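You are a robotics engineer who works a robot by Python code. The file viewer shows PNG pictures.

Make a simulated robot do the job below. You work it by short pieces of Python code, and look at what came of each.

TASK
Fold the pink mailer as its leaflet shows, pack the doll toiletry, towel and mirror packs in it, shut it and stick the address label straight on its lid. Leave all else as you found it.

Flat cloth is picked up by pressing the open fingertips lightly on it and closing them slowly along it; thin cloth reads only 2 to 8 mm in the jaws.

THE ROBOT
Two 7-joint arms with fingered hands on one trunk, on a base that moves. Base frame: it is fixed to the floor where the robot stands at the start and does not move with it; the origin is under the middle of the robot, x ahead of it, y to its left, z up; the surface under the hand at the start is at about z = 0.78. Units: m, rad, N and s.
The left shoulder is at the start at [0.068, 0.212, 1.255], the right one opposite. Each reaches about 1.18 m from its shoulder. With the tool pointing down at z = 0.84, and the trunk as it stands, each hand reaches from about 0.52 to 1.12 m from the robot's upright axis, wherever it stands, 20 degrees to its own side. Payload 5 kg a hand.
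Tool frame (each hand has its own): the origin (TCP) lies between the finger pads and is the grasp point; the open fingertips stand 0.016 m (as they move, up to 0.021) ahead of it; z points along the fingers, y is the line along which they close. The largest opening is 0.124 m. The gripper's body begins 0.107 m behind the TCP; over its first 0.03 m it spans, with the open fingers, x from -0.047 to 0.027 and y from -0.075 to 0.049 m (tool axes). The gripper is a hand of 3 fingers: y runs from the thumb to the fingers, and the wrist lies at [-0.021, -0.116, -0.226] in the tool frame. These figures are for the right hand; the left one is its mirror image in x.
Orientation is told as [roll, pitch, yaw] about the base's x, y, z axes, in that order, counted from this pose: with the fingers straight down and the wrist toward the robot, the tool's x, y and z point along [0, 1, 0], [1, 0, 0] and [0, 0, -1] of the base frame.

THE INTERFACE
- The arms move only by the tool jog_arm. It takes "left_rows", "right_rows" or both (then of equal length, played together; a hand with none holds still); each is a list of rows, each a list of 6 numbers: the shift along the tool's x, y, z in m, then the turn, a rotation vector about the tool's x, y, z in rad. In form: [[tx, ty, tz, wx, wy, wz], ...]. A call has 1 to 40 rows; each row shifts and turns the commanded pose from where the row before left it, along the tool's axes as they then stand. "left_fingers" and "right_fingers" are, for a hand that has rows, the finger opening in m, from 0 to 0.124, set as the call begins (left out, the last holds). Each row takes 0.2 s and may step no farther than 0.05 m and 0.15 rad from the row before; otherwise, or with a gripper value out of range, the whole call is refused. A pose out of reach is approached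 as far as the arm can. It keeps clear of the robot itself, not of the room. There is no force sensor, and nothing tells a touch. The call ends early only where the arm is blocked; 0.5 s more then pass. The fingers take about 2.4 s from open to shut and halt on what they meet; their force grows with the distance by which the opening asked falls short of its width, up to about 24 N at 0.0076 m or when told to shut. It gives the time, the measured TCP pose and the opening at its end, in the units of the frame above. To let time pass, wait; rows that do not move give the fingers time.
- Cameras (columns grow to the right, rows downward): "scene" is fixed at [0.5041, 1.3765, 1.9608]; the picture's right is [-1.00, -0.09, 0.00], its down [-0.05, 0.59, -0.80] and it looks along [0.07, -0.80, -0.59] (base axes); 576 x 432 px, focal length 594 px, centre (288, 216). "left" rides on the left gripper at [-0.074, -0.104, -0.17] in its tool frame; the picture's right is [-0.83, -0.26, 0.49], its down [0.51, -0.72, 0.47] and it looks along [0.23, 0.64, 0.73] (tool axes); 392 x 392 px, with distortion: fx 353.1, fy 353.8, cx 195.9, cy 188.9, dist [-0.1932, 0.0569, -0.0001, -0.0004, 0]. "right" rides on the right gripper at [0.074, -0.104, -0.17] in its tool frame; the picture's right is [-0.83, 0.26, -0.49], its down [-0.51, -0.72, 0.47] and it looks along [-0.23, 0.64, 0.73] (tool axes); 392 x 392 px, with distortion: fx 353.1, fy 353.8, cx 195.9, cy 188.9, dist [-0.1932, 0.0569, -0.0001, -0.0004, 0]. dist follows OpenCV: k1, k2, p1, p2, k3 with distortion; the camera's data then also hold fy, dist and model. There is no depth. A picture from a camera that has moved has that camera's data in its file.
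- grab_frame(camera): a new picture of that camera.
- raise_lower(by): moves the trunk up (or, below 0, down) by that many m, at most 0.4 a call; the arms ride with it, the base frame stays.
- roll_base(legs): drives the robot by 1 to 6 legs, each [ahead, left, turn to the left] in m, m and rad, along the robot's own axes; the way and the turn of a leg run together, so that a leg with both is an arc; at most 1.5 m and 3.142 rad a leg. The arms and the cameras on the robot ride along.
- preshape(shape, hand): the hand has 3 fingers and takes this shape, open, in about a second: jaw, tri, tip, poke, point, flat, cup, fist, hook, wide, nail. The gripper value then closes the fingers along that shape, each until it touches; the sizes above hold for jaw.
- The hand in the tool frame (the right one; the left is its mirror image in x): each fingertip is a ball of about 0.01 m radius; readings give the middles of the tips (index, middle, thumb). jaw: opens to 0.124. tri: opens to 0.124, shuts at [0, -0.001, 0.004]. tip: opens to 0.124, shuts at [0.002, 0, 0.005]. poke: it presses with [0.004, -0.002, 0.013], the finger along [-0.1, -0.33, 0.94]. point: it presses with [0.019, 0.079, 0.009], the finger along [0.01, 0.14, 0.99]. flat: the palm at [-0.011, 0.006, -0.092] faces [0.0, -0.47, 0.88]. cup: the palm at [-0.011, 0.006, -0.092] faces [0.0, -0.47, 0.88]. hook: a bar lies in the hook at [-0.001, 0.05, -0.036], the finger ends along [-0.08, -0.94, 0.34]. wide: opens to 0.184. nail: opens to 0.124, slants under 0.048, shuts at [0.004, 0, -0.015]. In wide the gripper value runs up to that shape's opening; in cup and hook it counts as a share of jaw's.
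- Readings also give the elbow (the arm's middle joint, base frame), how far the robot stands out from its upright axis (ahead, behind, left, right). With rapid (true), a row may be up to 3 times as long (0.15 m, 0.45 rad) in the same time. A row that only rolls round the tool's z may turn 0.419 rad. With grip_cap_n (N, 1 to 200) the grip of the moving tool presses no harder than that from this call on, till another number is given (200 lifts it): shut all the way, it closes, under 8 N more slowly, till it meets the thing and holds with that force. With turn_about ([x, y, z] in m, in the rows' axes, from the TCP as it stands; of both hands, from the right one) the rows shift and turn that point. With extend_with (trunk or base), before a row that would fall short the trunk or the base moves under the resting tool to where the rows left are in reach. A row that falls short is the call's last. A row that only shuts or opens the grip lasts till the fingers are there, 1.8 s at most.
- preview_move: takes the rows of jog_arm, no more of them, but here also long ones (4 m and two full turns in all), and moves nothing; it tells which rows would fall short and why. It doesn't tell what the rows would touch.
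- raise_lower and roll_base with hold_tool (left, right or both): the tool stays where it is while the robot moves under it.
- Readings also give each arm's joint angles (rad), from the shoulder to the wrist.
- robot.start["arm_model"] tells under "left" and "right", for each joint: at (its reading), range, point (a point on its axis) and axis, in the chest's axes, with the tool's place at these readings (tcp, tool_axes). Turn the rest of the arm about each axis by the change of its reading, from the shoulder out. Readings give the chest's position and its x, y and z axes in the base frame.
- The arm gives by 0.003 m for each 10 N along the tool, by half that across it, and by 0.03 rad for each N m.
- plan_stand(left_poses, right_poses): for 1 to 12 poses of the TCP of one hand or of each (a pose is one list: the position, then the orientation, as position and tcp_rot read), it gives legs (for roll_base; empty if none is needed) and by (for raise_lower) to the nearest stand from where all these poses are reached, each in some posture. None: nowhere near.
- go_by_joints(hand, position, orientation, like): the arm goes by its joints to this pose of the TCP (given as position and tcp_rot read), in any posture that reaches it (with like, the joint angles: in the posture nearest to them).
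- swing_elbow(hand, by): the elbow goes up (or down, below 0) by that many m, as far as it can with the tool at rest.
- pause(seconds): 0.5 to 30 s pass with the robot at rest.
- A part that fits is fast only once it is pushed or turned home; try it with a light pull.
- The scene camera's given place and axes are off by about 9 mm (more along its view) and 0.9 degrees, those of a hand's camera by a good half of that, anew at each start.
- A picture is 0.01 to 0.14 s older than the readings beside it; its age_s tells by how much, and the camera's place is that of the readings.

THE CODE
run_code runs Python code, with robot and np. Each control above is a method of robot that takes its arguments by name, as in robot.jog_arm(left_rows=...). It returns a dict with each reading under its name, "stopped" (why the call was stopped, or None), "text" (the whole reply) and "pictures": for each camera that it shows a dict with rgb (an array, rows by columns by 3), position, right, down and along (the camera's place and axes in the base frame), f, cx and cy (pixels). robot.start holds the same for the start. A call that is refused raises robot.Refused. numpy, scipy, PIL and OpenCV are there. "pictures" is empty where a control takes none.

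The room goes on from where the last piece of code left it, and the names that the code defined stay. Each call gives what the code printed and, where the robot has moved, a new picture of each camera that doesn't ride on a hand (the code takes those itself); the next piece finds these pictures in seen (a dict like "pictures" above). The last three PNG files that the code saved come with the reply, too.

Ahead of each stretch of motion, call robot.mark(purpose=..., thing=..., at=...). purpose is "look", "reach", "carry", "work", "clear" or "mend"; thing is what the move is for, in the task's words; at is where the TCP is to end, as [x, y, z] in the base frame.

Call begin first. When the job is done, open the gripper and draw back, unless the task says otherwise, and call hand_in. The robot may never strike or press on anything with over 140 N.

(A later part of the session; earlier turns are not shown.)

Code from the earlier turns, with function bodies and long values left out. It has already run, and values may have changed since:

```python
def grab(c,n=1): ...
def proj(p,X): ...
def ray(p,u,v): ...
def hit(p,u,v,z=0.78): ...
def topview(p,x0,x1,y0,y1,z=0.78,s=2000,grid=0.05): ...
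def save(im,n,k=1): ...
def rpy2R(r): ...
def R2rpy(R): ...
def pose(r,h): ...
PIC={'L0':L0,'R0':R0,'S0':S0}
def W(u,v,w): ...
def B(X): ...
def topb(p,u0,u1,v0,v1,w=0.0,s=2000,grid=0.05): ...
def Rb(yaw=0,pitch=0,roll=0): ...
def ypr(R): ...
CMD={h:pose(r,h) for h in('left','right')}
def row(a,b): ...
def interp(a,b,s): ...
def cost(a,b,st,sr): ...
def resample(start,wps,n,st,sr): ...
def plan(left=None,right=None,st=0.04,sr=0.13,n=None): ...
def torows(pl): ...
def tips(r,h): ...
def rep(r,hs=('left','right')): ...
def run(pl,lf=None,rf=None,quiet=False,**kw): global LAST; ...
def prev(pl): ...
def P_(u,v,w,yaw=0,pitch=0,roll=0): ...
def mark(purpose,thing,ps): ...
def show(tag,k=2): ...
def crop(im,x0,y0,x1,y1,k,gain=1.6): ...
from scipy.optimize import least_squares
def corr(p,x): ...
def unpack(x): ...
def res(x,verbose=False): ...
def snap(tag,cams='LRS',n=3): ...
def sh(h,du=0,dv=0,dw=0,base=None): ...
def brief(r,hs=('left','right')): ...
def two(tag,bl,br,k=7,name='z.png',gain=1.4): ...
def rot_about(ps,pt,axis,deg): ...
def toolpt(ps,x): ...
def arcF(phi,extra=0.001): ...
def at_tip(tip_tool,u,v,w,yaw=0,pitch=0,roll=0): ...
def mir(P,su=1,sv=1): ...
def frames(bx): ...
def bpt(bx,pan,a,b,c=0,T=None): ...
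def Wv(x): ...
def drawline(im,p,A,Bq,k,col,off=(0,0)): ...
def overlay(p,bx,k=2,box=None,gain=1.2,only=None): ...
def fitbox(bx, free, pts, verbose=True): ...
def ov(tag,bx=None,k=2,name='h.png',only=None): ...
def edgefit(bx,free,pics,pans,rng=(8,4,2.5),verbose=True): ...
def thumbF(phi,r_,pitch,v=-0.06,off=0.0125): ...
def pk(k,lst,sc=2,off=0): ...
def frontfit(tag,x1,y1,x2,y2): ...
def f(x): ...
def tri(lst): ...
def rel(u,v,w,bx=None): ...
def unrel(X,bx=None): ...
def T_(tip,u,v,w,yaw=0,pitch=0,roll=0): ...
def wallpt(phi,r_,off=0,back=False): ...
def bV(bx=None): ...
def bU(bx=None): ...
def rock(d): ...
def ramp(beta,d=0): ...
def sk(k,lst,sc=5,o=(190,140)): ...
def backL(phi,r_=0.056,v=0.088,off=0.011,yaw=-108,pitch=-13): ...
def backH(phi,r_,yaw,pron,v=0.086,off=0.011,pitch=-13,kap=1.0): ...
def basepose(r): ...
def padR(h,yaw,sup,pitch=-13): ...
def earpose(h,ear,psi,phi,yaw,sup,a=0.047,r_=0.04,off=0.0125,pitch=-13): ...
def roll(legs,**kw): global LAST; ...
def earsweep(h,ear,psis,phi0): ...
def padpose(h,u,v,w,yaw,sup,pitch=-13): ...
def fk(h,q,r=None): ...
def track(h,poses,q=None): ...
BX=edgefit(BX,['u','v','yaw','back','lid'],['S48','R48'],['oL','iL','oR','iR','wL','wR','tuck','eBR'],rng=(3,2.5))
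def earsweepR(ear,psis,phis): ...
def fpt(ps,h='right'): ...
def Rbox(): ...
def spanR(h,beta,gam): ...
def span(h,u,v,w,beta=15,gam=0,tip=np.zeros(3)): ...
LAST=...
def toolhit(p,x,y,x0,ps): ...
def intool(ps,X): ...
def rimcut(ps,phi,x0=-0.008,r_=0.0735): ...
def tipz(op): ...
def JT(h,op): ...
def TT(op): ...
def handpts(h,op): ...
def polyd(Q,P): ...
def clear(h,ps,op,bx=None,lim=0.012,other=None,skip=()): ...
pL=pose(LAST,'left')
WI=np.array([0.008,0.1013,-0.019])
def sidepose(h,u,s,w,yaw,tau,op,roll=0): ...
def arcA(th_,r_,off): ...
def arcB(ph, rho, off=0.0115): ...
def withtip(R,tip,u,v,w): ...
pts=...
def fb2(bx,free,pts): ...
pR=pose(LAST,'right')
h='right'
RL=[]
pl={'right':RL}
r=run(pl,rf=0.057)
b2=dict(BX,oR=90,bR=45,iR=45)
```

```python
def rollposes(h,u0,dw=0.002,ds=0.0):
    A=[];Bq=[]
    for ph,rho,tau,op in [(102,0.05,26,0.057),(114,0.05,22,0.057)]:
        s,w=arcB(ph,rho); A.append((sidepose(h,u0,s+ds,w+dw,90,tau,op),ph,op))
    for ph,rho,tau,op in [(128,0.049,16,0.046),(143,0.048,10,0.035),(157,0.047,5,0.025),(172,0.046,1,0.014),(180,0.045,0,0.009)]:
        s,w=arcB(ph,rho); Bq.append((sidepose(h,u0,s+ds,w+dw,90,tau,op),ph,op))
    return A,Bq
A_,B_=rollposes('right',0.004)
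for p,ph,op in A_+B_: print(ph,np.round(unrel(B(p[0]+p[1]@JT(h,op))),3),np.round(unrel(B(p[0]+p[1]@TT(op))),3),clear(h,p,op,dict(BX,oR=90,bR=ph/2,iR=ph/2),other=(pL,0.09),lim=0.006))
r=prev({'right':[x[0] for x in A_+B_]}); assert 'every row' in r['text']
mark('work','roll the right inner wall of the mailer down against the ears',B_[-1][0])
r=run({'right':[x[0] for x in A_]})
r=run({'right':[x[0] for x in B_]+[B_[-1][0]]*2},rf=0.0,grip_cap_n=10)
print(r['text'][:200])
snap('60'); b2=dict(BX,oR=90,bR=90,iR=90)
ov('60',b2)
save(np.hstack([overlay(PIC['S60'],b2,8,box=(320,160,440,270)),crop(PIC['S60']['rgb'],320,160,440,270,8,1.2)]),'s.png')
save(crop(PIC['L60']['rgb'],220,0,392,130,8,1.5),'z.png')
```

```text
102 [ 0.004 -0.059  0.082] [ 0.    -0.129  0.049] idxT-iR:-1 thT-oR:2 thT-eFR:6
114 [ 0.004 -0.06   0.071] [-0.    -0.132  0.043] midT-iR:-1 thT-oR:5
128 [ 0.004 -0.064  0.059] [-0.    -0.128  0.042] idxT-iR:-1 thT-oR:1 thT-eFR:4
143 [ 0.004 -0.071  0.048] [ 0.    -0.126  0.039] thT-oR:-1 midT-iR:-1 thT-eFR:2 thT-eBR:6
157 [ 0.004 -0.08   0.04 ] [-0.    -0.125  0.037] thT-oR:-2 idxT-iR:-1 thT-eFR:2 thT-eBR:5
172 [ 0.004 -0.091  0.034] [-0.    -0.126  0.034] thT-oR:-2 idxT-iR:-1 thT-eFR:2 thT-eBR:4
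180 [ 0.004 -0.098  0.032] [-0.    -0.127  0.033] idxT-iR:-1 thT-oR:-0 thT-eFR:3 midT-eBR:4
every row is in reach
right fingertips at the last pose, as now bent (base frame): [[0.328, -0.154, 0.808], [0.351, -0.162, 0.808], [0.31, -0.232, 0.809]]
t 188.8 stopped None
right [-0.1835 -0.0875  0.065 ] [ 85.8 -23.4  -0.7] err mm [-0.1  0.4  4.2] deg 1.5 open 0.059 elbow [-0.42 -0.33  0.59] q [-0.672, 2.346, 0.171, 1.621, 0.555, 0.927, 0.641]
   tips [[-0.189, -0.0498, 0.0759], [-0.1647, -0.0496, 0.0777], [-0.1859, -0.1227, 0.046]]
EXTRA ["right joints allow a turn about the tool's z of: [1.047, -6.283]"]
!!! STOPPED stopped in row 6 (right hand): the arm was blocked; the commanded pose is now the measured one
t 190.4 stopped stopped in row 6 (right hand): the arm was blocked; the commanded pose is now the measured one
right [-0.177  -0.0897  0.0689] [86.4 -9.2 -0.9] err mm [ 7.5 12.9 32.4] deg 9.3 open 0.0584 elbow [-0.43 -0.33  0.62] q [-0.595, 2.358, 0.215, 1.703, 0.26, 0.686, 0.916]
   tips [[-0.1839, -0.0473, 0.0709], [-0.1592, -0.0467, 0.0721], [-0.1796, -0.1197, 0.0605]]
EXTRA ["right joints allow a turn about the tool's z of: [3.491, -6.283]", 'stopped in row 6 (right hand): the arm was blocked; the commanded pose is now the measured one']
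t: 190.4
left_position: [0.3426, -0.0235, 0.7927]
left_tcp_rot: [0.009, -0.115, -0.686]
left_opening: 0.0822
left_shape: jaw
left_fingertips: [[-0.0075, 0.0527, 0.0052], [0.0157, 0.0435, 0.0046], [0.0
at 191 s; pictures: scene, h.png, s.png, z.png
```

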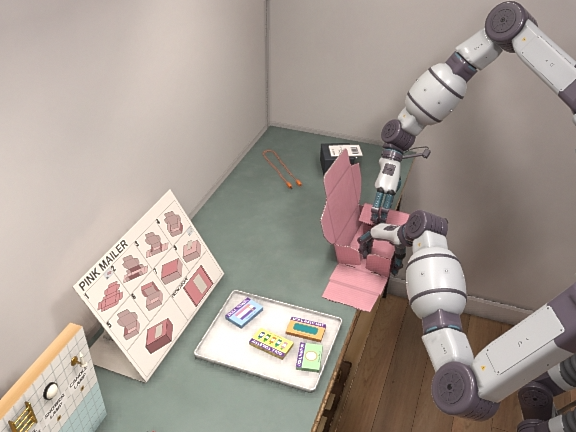

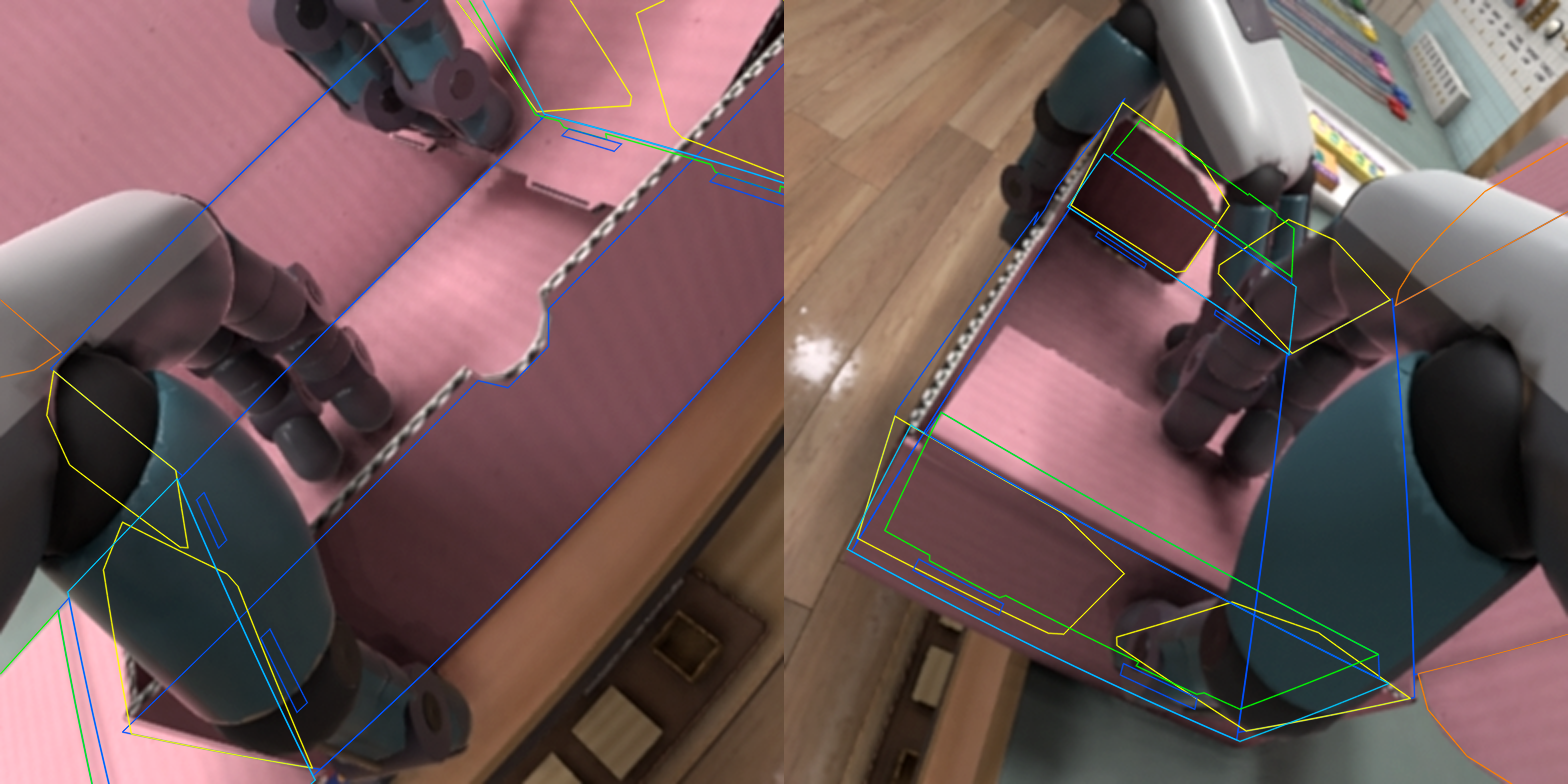

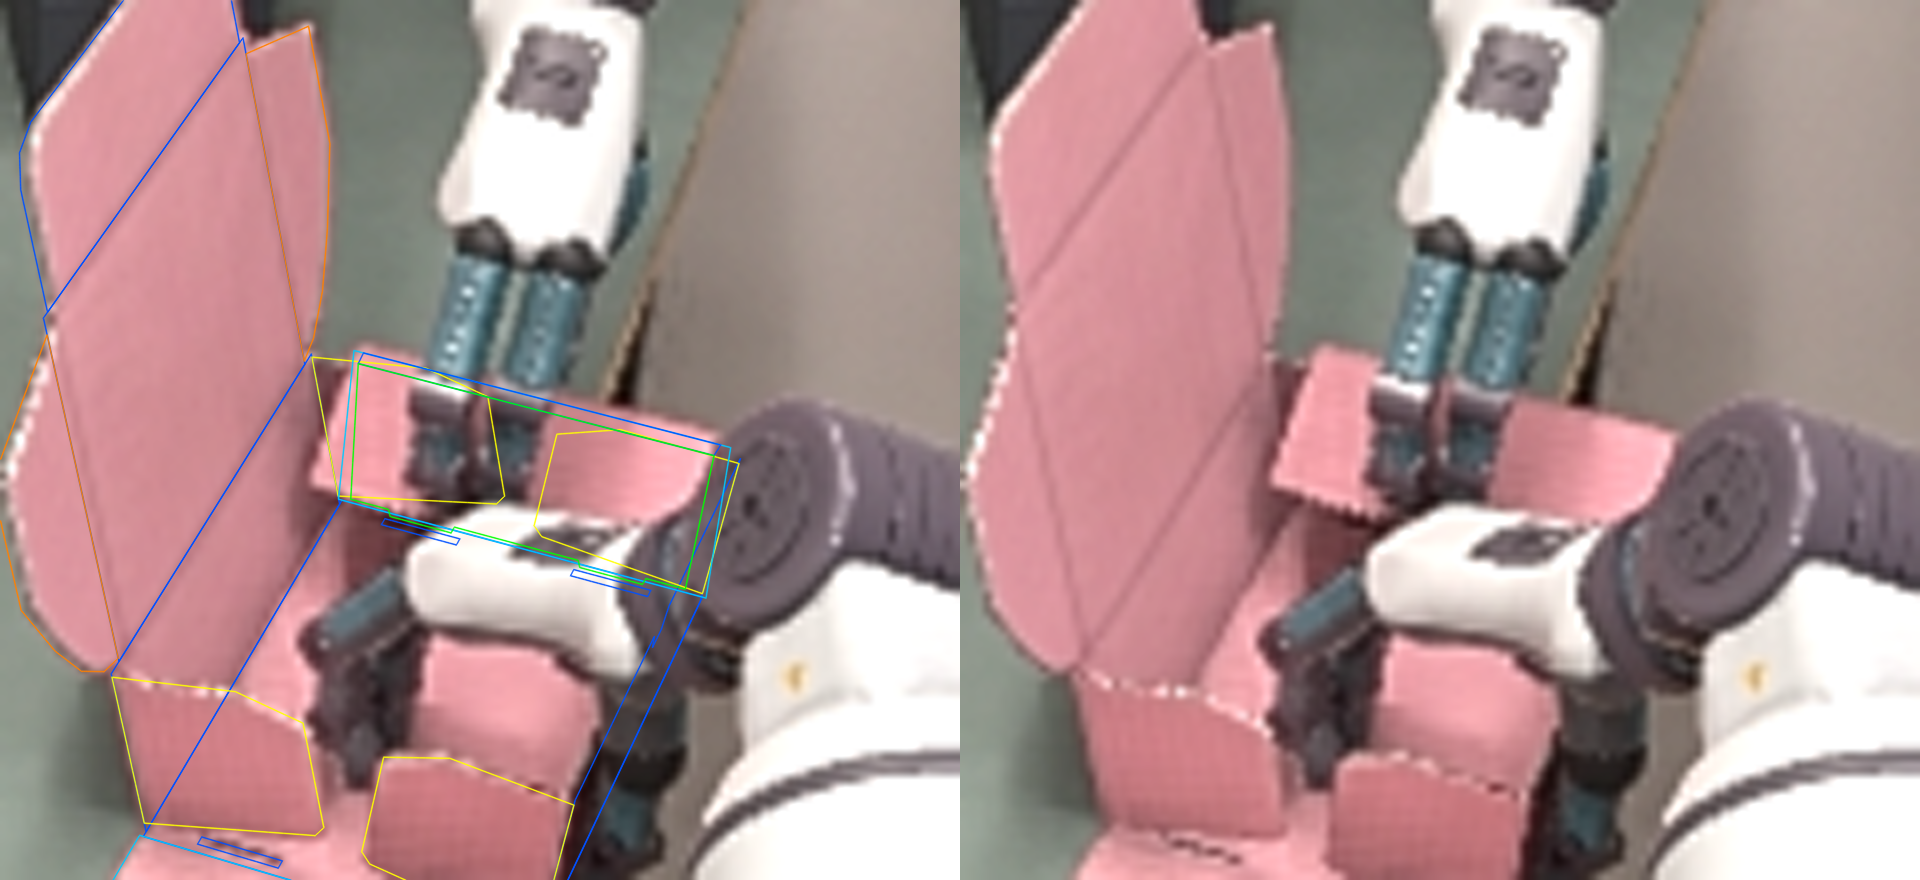

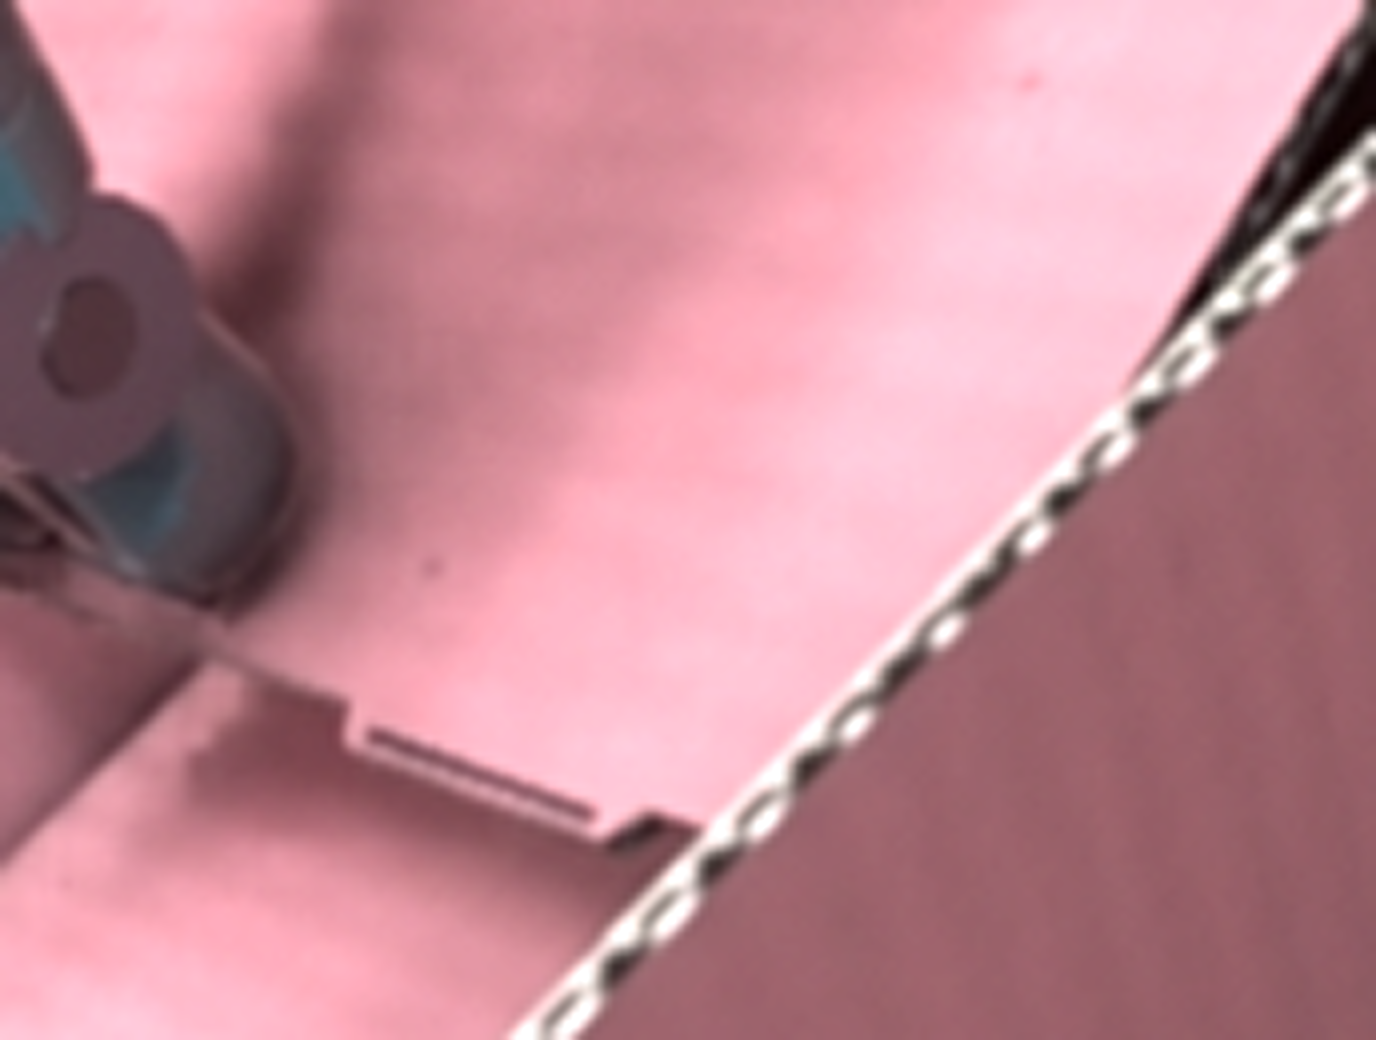

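```python
CMD['right']=pose(LAST,'right')
snap('61',n=5)
save(np.hstack([crop(PIC['R61']['rgb'],30,150,150,270,7,1.6),crop(PIC['R61']['rgb'],272,272,392,392,7,1.6)]),'a.png')
save(crop(PIC['S61']['rgb'],345,190,415,260,14,1.3),'b.png')
save(crop(PIC['R61']['rgb'],0,0,392,392,3,1.4),'c.png')
print(LAST['left_fingertips'],LAST['right_fingertips'])
```

```text
[[-0.0075, 0.0527, 0.0052], [0.0157, 0.0435, 0.0046], [0.0011, -0.0565, 0.0032]] [[0.0096, 0.0417, 0.0046], [-0.0151, 0.044, 0.0041], [0.0007, -0.031, 0.0035]]
at 191 s; pictures: a.png, b.png, c.png
```

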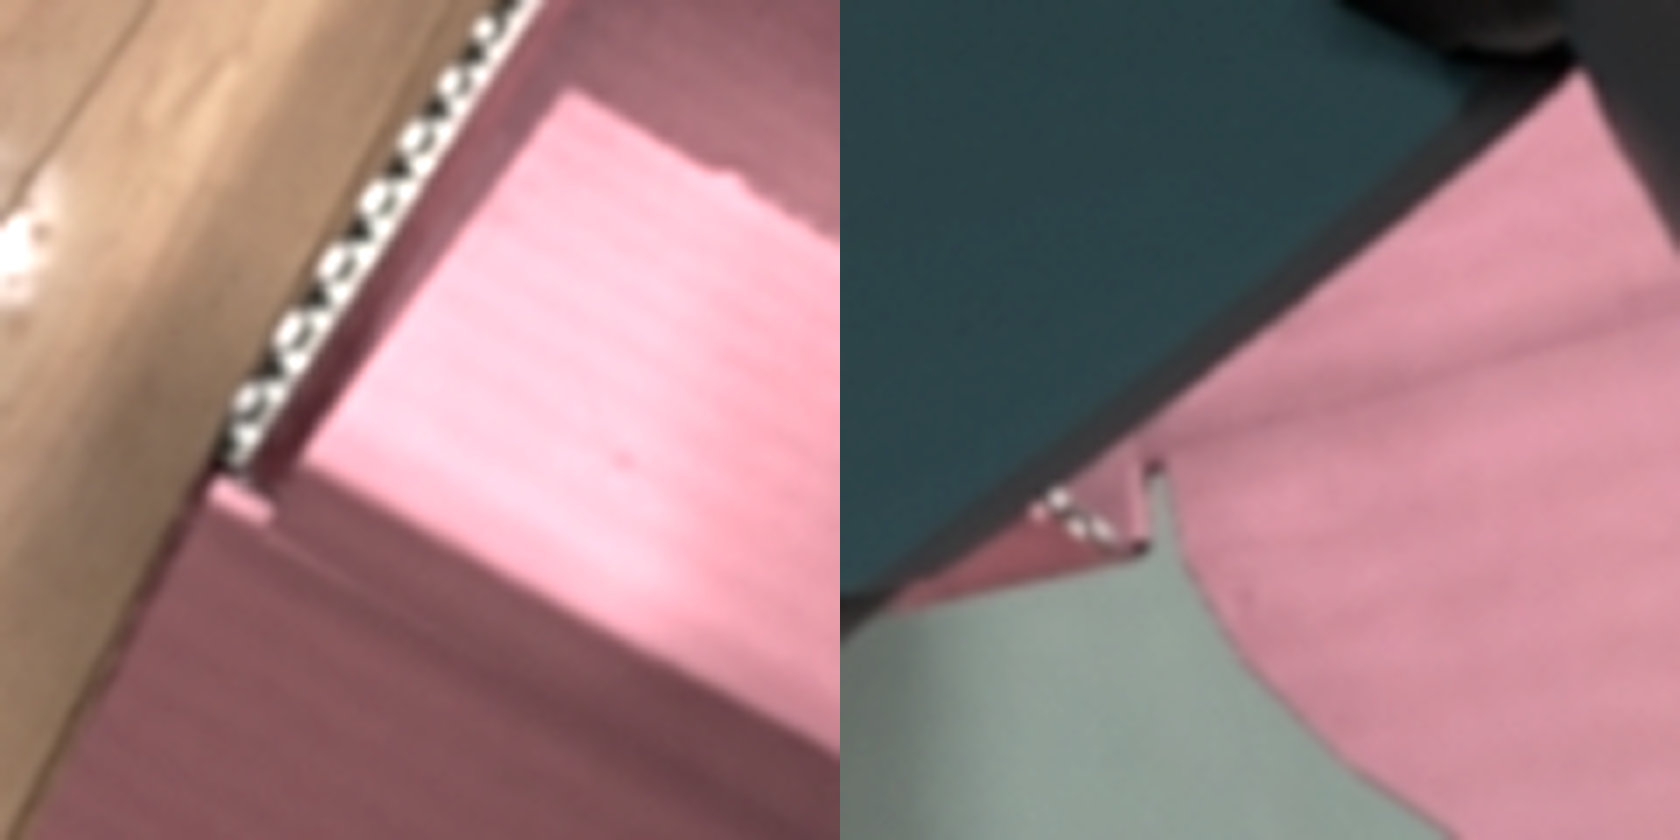

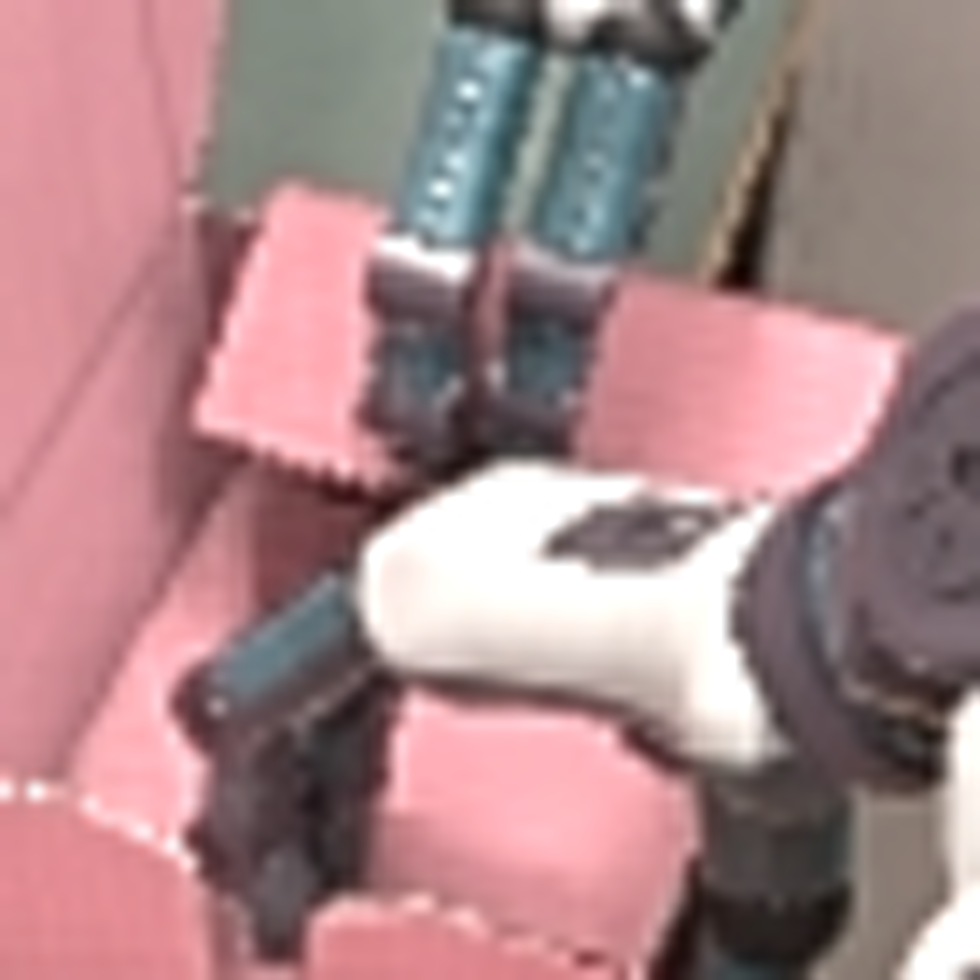

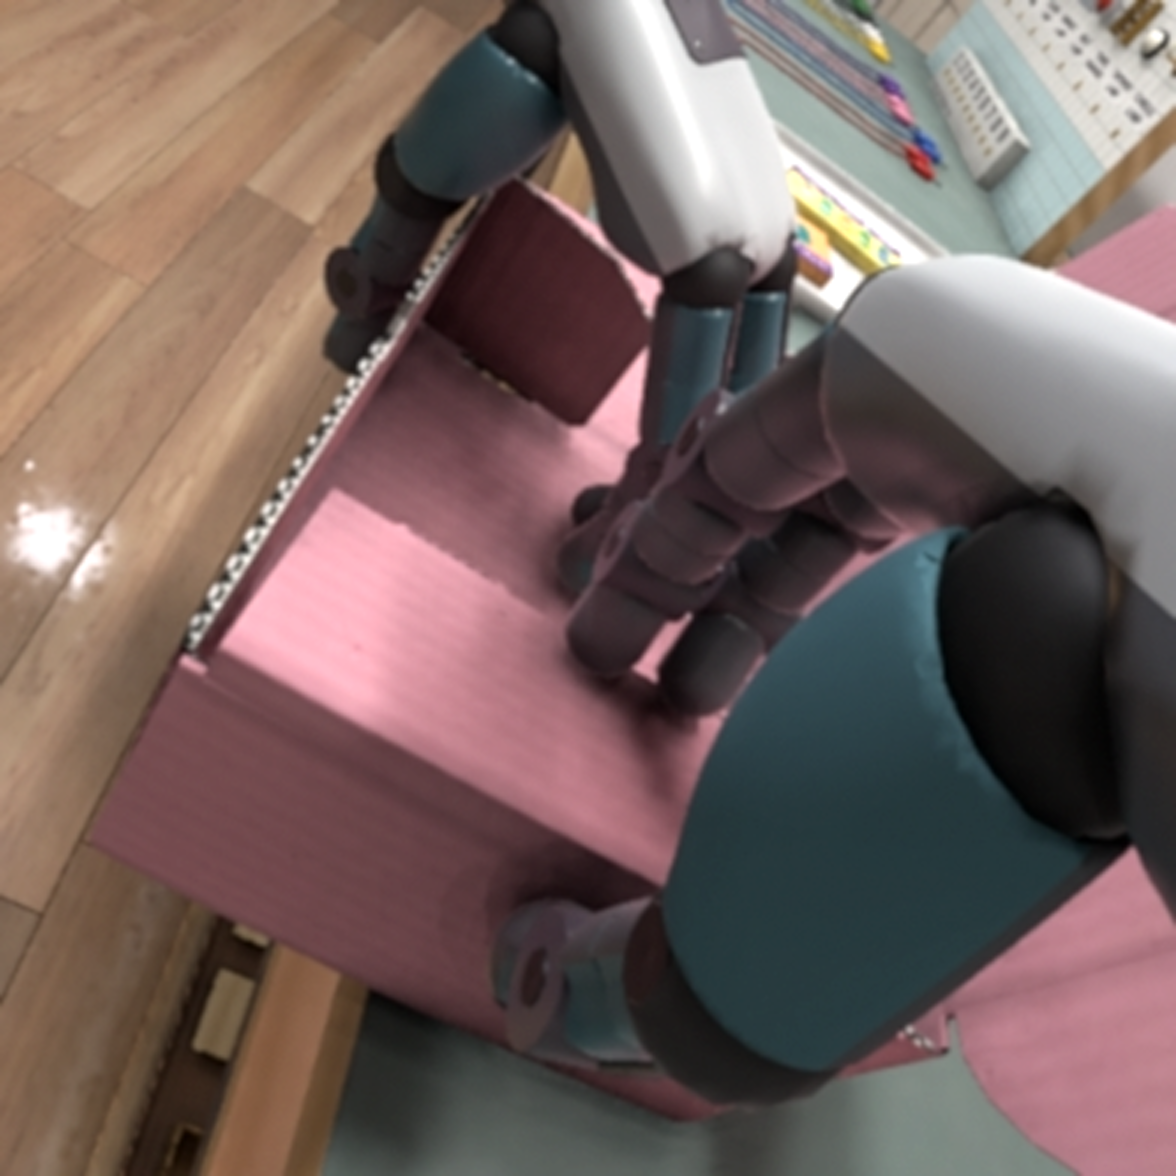

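```python
pR=pose(LAST,'right'); pL=pose(LAST,'left')
b=edgefit(dict(BX),['u','v','yaw'],['S61'],['oL','iL'])
b=edgefit(dict(b,back=74,lid=0),['back'],['S61'],['lid','tuck','wL','wR'])
pts=pk('R61',[('oR',-0.0775,-0.116,88,842),('oR',0.0775,-0.116,690,1120),('oR',-0.0775,-0.191,182,658),('iR',-0.0702,-0.2662,334,489),('iR',-0.073,-0.199,224,647),('back',0.1485,-0.113,945,1050),('front',-0.1495,0.113,512,176)],sc=3)
b3=fitbox(dict(BX,oR=90,bR=15,iR=98),['u','v','yaw','bR','iR','back','front','oR'],pts)
print(unrel(B(pR[0]+np.array(LAST['right_fingertips'])@pR[1].T)).round(4))
print(unrel(B(pL[0]+np.array(LAST['left_fingertips'])@pL[1].T)).round(4))
```

```text
{'u': -0.1731, 'v': 0.0088, 'yaw': -3.6811} n 33 med res 0.25
{'back': 77.4541} n 65 med res 1.42
{'u': -0.1776, 'v': 0.0058, 'yaw': -3.308, 'bR': -0.4825, 'iR': 107.9602, 'back': 76.8229, 'front': 89.6855, 'oR': 90.3295} res [ 0.1  0.4 -1.4 -0.1  0.5  0.3 -0.1 -0.1 -0.1 -0.1 -0.1  0.1  0.9 -6.7]
[[-0.0036 -0.0565  0.0709]
 [ 0.021  -0.0541  0.0721]
 [ 0.0063 -0.1284  0.0605]]
[[ 0.0091  0.0297  0.0135]
 [ 0.0084  0.0547  0.0133]
 [-0.09    0.0752  0.003 ]]
at 191 s; pictures: none, as the robot has not moved
```

```python
BX.update(u=-0.1755,v=0.0075,yaw=-3.6,back=76,front=89,oR=90,bR=5,iR=100,eBR=92,eFR=91)
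h='left'; op=0.086; J=JT(h,op)
WIL=WI*[-1,1,1]
L1=T_(J,0.0,0.046,0.06,-20,-6); 
preL=span('left',0.0,0.168,0.052,16,4)
L2=withtip(interp(L1,preL,0.25)[1],J,0.005,0.075,0.112); L3=withtip(interp(L1,preL,0.65)[1],J,0.025,0.15,0.10)
plL=plan(left=[L1,L2,L3,preL])['left']
for p in plL: print(np.round(unrel(B(p[0]+p[1]@J)),3),np.round(unrel(B(p[0]+p[1]@TT(op))),3),clear(h,p,op,other=(pR,0.06)))
print('wide',clear(h,preL,0.184))
G1=span('left',0.106,0.099,0.046,15,5,WIL)
for t in(0.5,0.8,1): p=interp(preL,G1,t); print(t,clear(h,p,0.184),np.round(unrel(B(p[0]+p[1]@TT(0.184))),3))
for op_,du in((0.17,-0.004),(0.165,-0.006),(0.16,-0.008),(0.155,-0.009)):
    p=sh('left',du,0,0,G1); print(op_,clear(h,p,op_,dict(BX,back=88)),np.round(unrel(B(p[0]+p[1]@JT(h,op_))),3),np.round(unrel(B(p[0]+p[1]@TT(op_))),3))
r=prev({'left':plL+[interp(preL,G1,0.5),G1]})
for q,e,w_,er in track('left',plL+[G1])[::2]: print(q.round(2),e.round(2),w_.round(2),round(er,4))
```

```text
[0.002 0.045 0.04 ] [-0.099  0.078  0.032] thT-front:11
[0.001 0.052 0.07 ] [-0.1    0.083  0.06 ] thT-front:12
[0.003 0.063 0.09 ] [-0.099  0.091  0.079] thT-front:11
[0.005 0.074 0.11 ] [-0.098  0.099  0.099] 
[0.009 0.091 0.11 ] [-0.094  0.113  0.1  ] 
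[0.014 0.109 0.107] [-0.09   0.128  0.099] 
[0.019 0.126 0.104] [-0.086  0.143  0.097] 
[0.023 0.144 0.101] [-0.082  0.159  0.096] 
[0.03  0.152 0.09 ] [-0.076  0.165  0.087] 
[0.038 0.155 0.076] [-0.068  0.166  0.075] 
[0.045 0.158 0.061] [-0.061  0.167  0.063] 
[0.052 0.161 0.047] [-0.054  0.168  0.051] 
wide 
0.5  [-0.099  0.157  0.048]
0.8 idxT-eBL:6 idxT-back:6 [-0.098  0.135  0.042]
1 idx-eBL:3 idx-back:3 thT-eFL:6 thT-front:6 midT-table:12 [-0.097  0.12   0.039]
0.17 thT-eFL:1 thT-front:1 idx-eBL:3 idx-back:3 midT-table:10 [0.095 0.096 0.033] [-0.094  0.112  0.037]
0.165 idx-eBL:-1 idx-back:-1 thT-eFL:0 thT-front:0 midT-table:9 [0.091 0.094 0.032] [-0.094  0.11   0.036]
0.16 idx-eBL:-5 idx-back:-5 th-eFL:-1 th-front:-1 midT-table:9 midT-base:9 mid-oL:12 [0.086 0.091 0.031] [-0.094  0.107  0.036]
0.155 idx-eBL:-9 idx-back:-9 th-eFL:-3 th-front:-3 midT-base:7 midT-table:8 mid-oL:11 [0.082 0.089 0.031] [-0.092  0.104  0.035]
every row is in reach
left fingertips at the last pose, as now bent (base frame): [[0.441, -0.032, 0.832], [0.437, -0.023, 0.809], [0.346, 0.013, 0.82]]
[ 1.03  0.28 -1.04  2.01  0.19 -1.46  0.74] [-0.49  0.53  0.1 ] [-0.34  0.14  0.25] 0.0
[ 1.    0.32 -0.91  2.09  0.33 -1.42  0.78] [-0.5   0.55  0.1 ] [-0.33  0.19  0.29] 0.0
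[ 0.92  0.39 -0.76  2.12  0.51 -1.27  0.81] [-0.54  0.58  0.09] [-0.31  0.26  0.29] 0.0
[ 0.82  0.46 -0.62  2.07  0.73 -1.06  0.79] [-0.58  0.62  0.08] [-0.29  0.33  0.25] 0.0
[ 0.73  0.48 -0.53  1.99  0.97 -0.87  0.71] [-0.62  0.63  0.07] [-0.27  0.38  0.2 ] 0.0
[ 0.66  0.44 -0.48  1.84  1.26 -0.73  0.54] [-0.64  0.61  0.06] [-0.26  0.4   0.13] 0.0
[ 0.65  0.29 -0.51  1.7   1.34 -0.66  0.42] [-0.64  0.54  0.03] [-0.25  0.34  0.07] 0.0
at 191 s; pictures: scene
```

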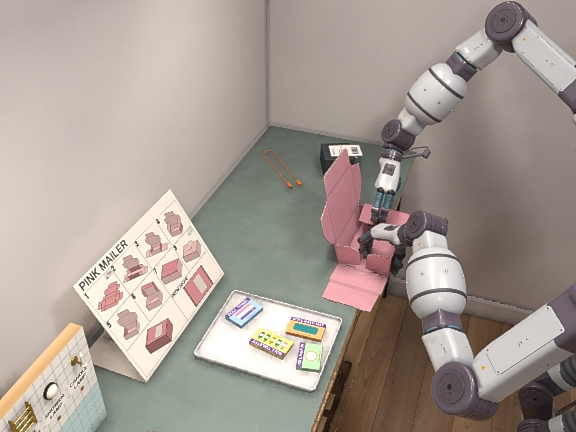

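```python
Rr=sidepose('right',0.008,-0.0635,0.081,90,12,0.057)
print(np.round(row(CMD['right'],Rr),4), np.round(unrel(B(Rr[0]+Rr[1]@TT(0.057))),4))
rr=[interp(CMD['right'],Rr,0.5)]+[Rr]*(len(plL)-1)
pl={'left':plL,'right':rr}; r=prev(pl); assert 'every row' in r['text']
mark('mend','left end of the mailer, to hold the back wall upright so that its ear drops',preL)
r=run(pl,rf=0.057)
r=robot.preshape(shape='wide',hand='left'); LAST=r; rep(r,('left','right'))
snap('62'); b2=dict(BX)
ov('62',b2)
save(overlay(PIC['S62'],b2,5,box=(290,130,480,320)),'s.png')
```

```text
[ 0.0005  0.0075 -0.0074 -0.0484  0.0149  0.001 ] [ 0.004  -0.1283  0.0659]
every row is in reach
left fingertips at the last pose, as now bent (base frame): [[0.462, 0.043, 0.849], [0.457, 0.053, 0.827], [0.365, 0.086, 0.837]]
right fingertips at the last pose, as now bent (base frame): [[0.339, -0.134, 0.854], [0.363, -0.139, 0.855], [0.324, -0.204, 0.844]]
t 193.9 stopped None
left [-0.1575  0.1746  0.0604] [ -7.8  -2.4 -74.7] err mm [ 7.4 -0.6  8.4] deg 2.5 open 0.0825 elbow [-0.63  0.62  0.06] q [0.681, 0.457, -0.518, 1.758, 1.508, -0.609, 0.372]
   tips [[-0.1066, 0.1605, 0.0685], [-0.1066, 0.1669, 0.0456], [-0.2104, 0.1789, 0.0567]]
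right [-0.1769 -0.0832  0.0716] [86.1 -9.3  0.1] err mm [ 0.3  0.3 -5.8] deg 2.7 open 0.0573 elbow [-0.43 -0.32  0.62] q [-0.592, 2.367, 0.216, 1.703, 0.265, 0.695, 0.929]
   tips [[-0.1832, -0.0442, 0.073], [-0.1586, -0.046, 0.0731], [-0.1799, -0.1201, 0.0609]]
EXTRA ["left joints allow a turn about the tool's z of: [3.142, -2.793]", "right joints allow a turn about the tool's z of: [3.491, -6.283]"]
t 194.8 stopped None
left [-0.1585  0.1762  0.0604] [ -7.8  -2.4 -74.7] err mm [6.5 1.  8.4] deg 2.5 open 0.182 elbow [-0.63  0.62  0.06] q [0.681, 0.459, -0.517, 1.759, 1.508, -0.609, 0.37]
   tips [[-0.0583, 0.1776, 0.0776], [-0.06, 0.1814, 0.0531], [-0.2574, 0.2077, 0.0614]]
right [-0.1772 -0.0832  0.0715] [86.1 -9.3  0.1] err mm [-0.   0.3 -5.9] deg 2.7 open 0.0571 elbow [-0.43 -0.32  0.62] q [-0.593, 2.367, 0.215, 1.703, 0.265, 0.695, 0.929]
   tips [[-0.1835, -0.0442, 0.0729], [-0.1589, -0.046, 0.073], [-0.1802, -0.1201, 0.0608]]
at 195 s; pictures: scene, h.png, s.png
```

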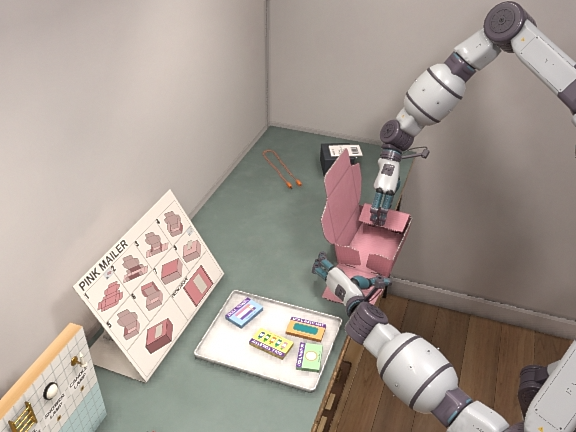

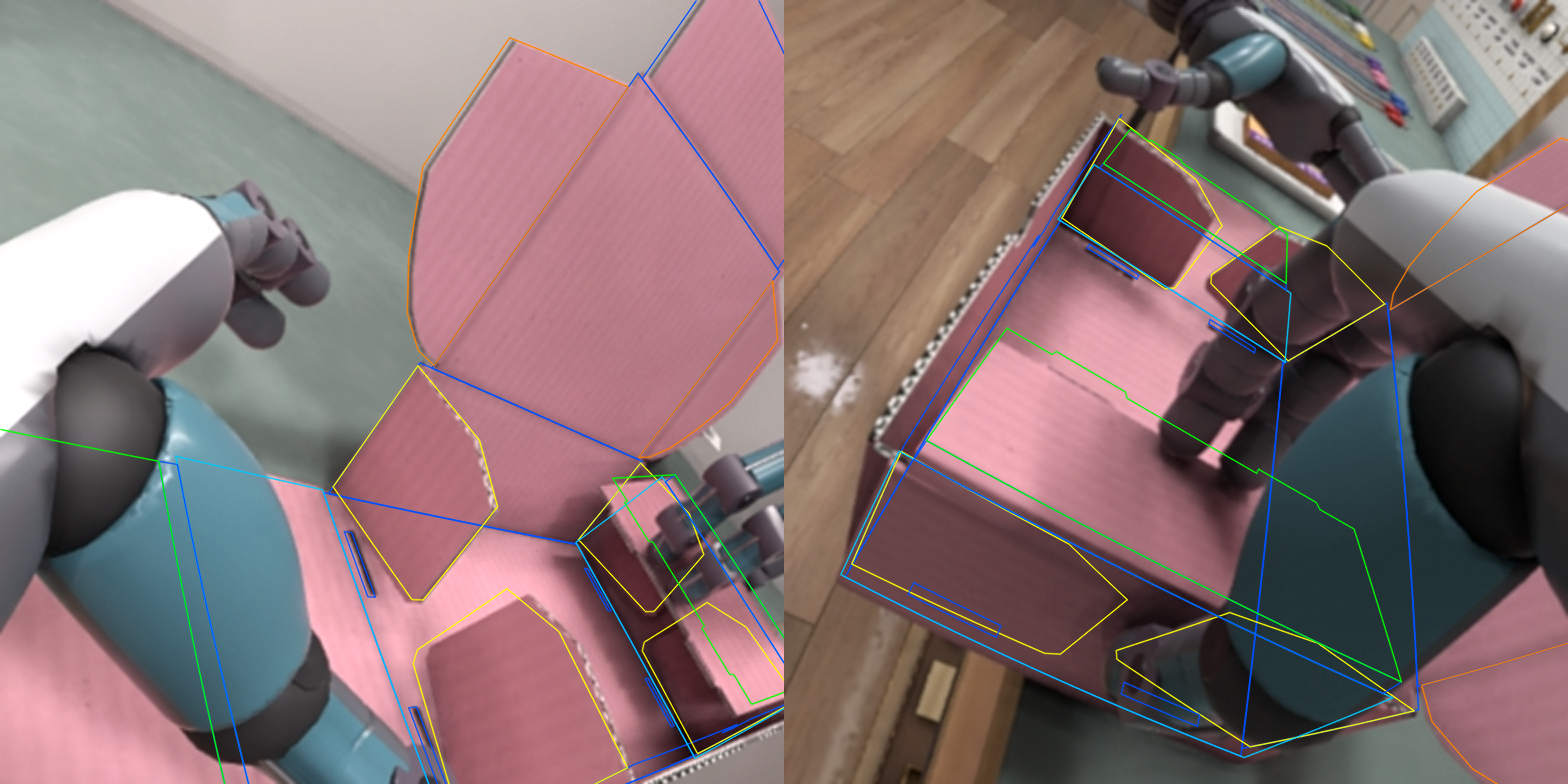

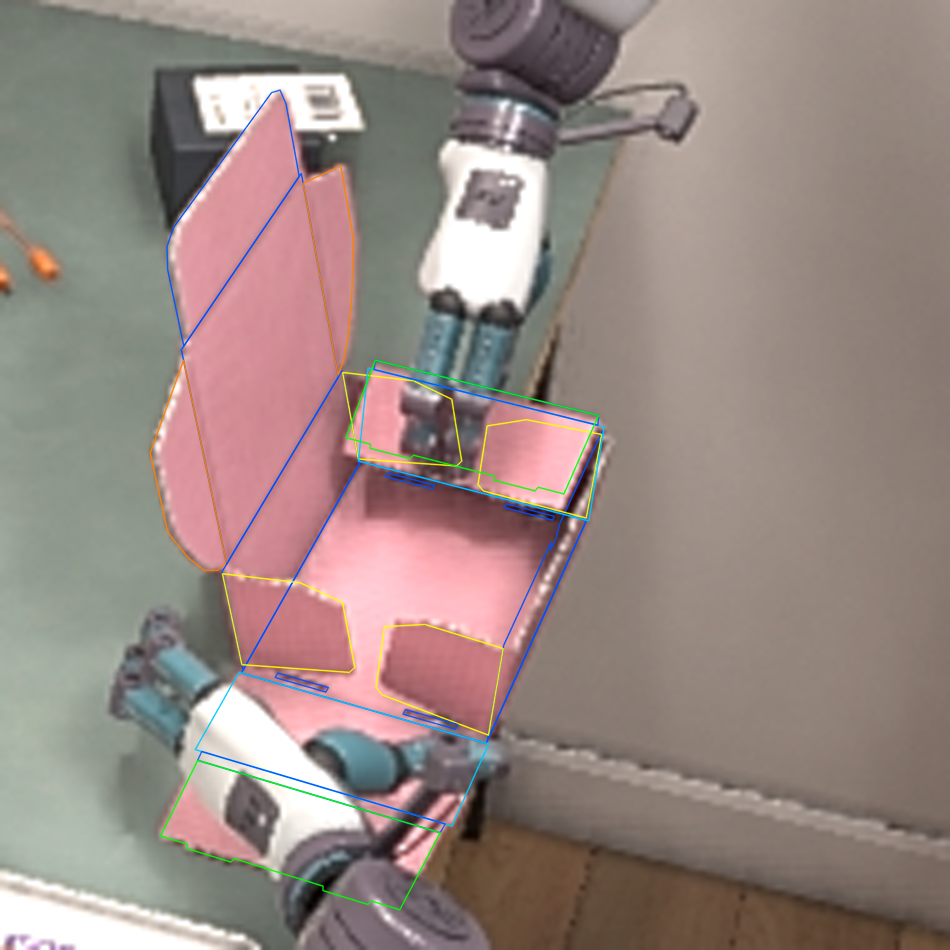

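```python
CMD['left']=pose(LAST,'left'); CMD['right']=pose(LAST,'right')
BX.update(front=83,bR=40,iR=72)
h='left'
G0=span('left',0.108,0.135,0.052,15,6,WIL); G1=span('left',0.1055,0.099,0.046,15,6,WIL)
for p in(G0,interp(G0,G1,0.5),G1): print(clear(h,p,0.184))
G2=sh('left',-0.003,0,0,G1)
for op_ in(0.172,0.168,0.164): print(op_,clear(h,G2,op_,dict(BX,back=88,front=88)))
pl={'left':[interp(CMD['left'],G0,0.55),G0,interp(G0,G1,0.6),G1]}; r=prev(pl); assert 'every row' in r['text']
mark('mend','front and back wall of the mailer, squeezed upright',G2)
r=run(pl)
snap('63',cams='LR'); ov('63',BX,name='h0.png')
r=run({'left':[interp(G1,G2,0.5),G2,G2]},lf=0.166,grip_cap_n=10)
snap('64'); b2=dict(BX,back=88,front=88)
ov('64',b2)
save(overlay(PIC['S64'],b2,5,box=(290,130,480,320)),'s.png')
```

```text
idxT-eBL:8 idxT-back:8
idx-eBL:3 idx-back:3 thT-eFL:7 thT-front:7 midT-table:12
0.172 thT-eFL:3 thT-front:3 idx-eBL:5 idx-back:5 midT-table:10
0.168 thT-eFL:1 thT-front:1 idx-eBL:3 idx-back:3 midT-table:10
0.164 thT-eFL:-1 thT-front:-1 idx-eBL:1 idx-back:1 midT-table:9
every row is in reach
left fingertips at the last pose, as now bent (base frame): [[0.487, -0.029, 0.827], [0.486, -0.025, 0.802], [0.304, 0.055, 0.818]]
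t 196.1 stopped None
left [-0.1683  0.0983  0.03  ] [ -9.4  -0.2 -74.6] err mm [-1.7 -2.2 -3.4] deg 0.5 open 0.1842 elbow [-0.62  0.57  0.04] q [0.702, 0.358, -0.606, 1.702, 1.388, -0.585, 0.436]
   tips [[-0.0658, 0.0978, 0.0448], [-0.0643, 0.1026, 0.0204], [-0.2662, 0.1339, 0.0352]]
EXTRA ["left joints allow a turn about the tool's z of: [2.967, -2.793]"]
t 197.2 stopped None
left [-0.1723  0.101   0.033 ] [ -9.3  -0.3 -74.8] err mm [-2.7  0.5 -0.4] deg 0.4 open 0.1743 elbow [-0.63  0.58  0.04] q [0.695, 0.363, -0.604, 1.714, 1.382, -0.583, 0.445]
   tips [[-0.0744, 0.0982, 0.0456], [-0.0772, 0.1005, 0.0205], [-0.2636, 0.1293, 0.0362]]
EXTRA ["left joints allow a turn about the tool's z of: [2.967, -2.793]"]
at 197 s; pictures: scene, h0.png, h.png, s.png
```

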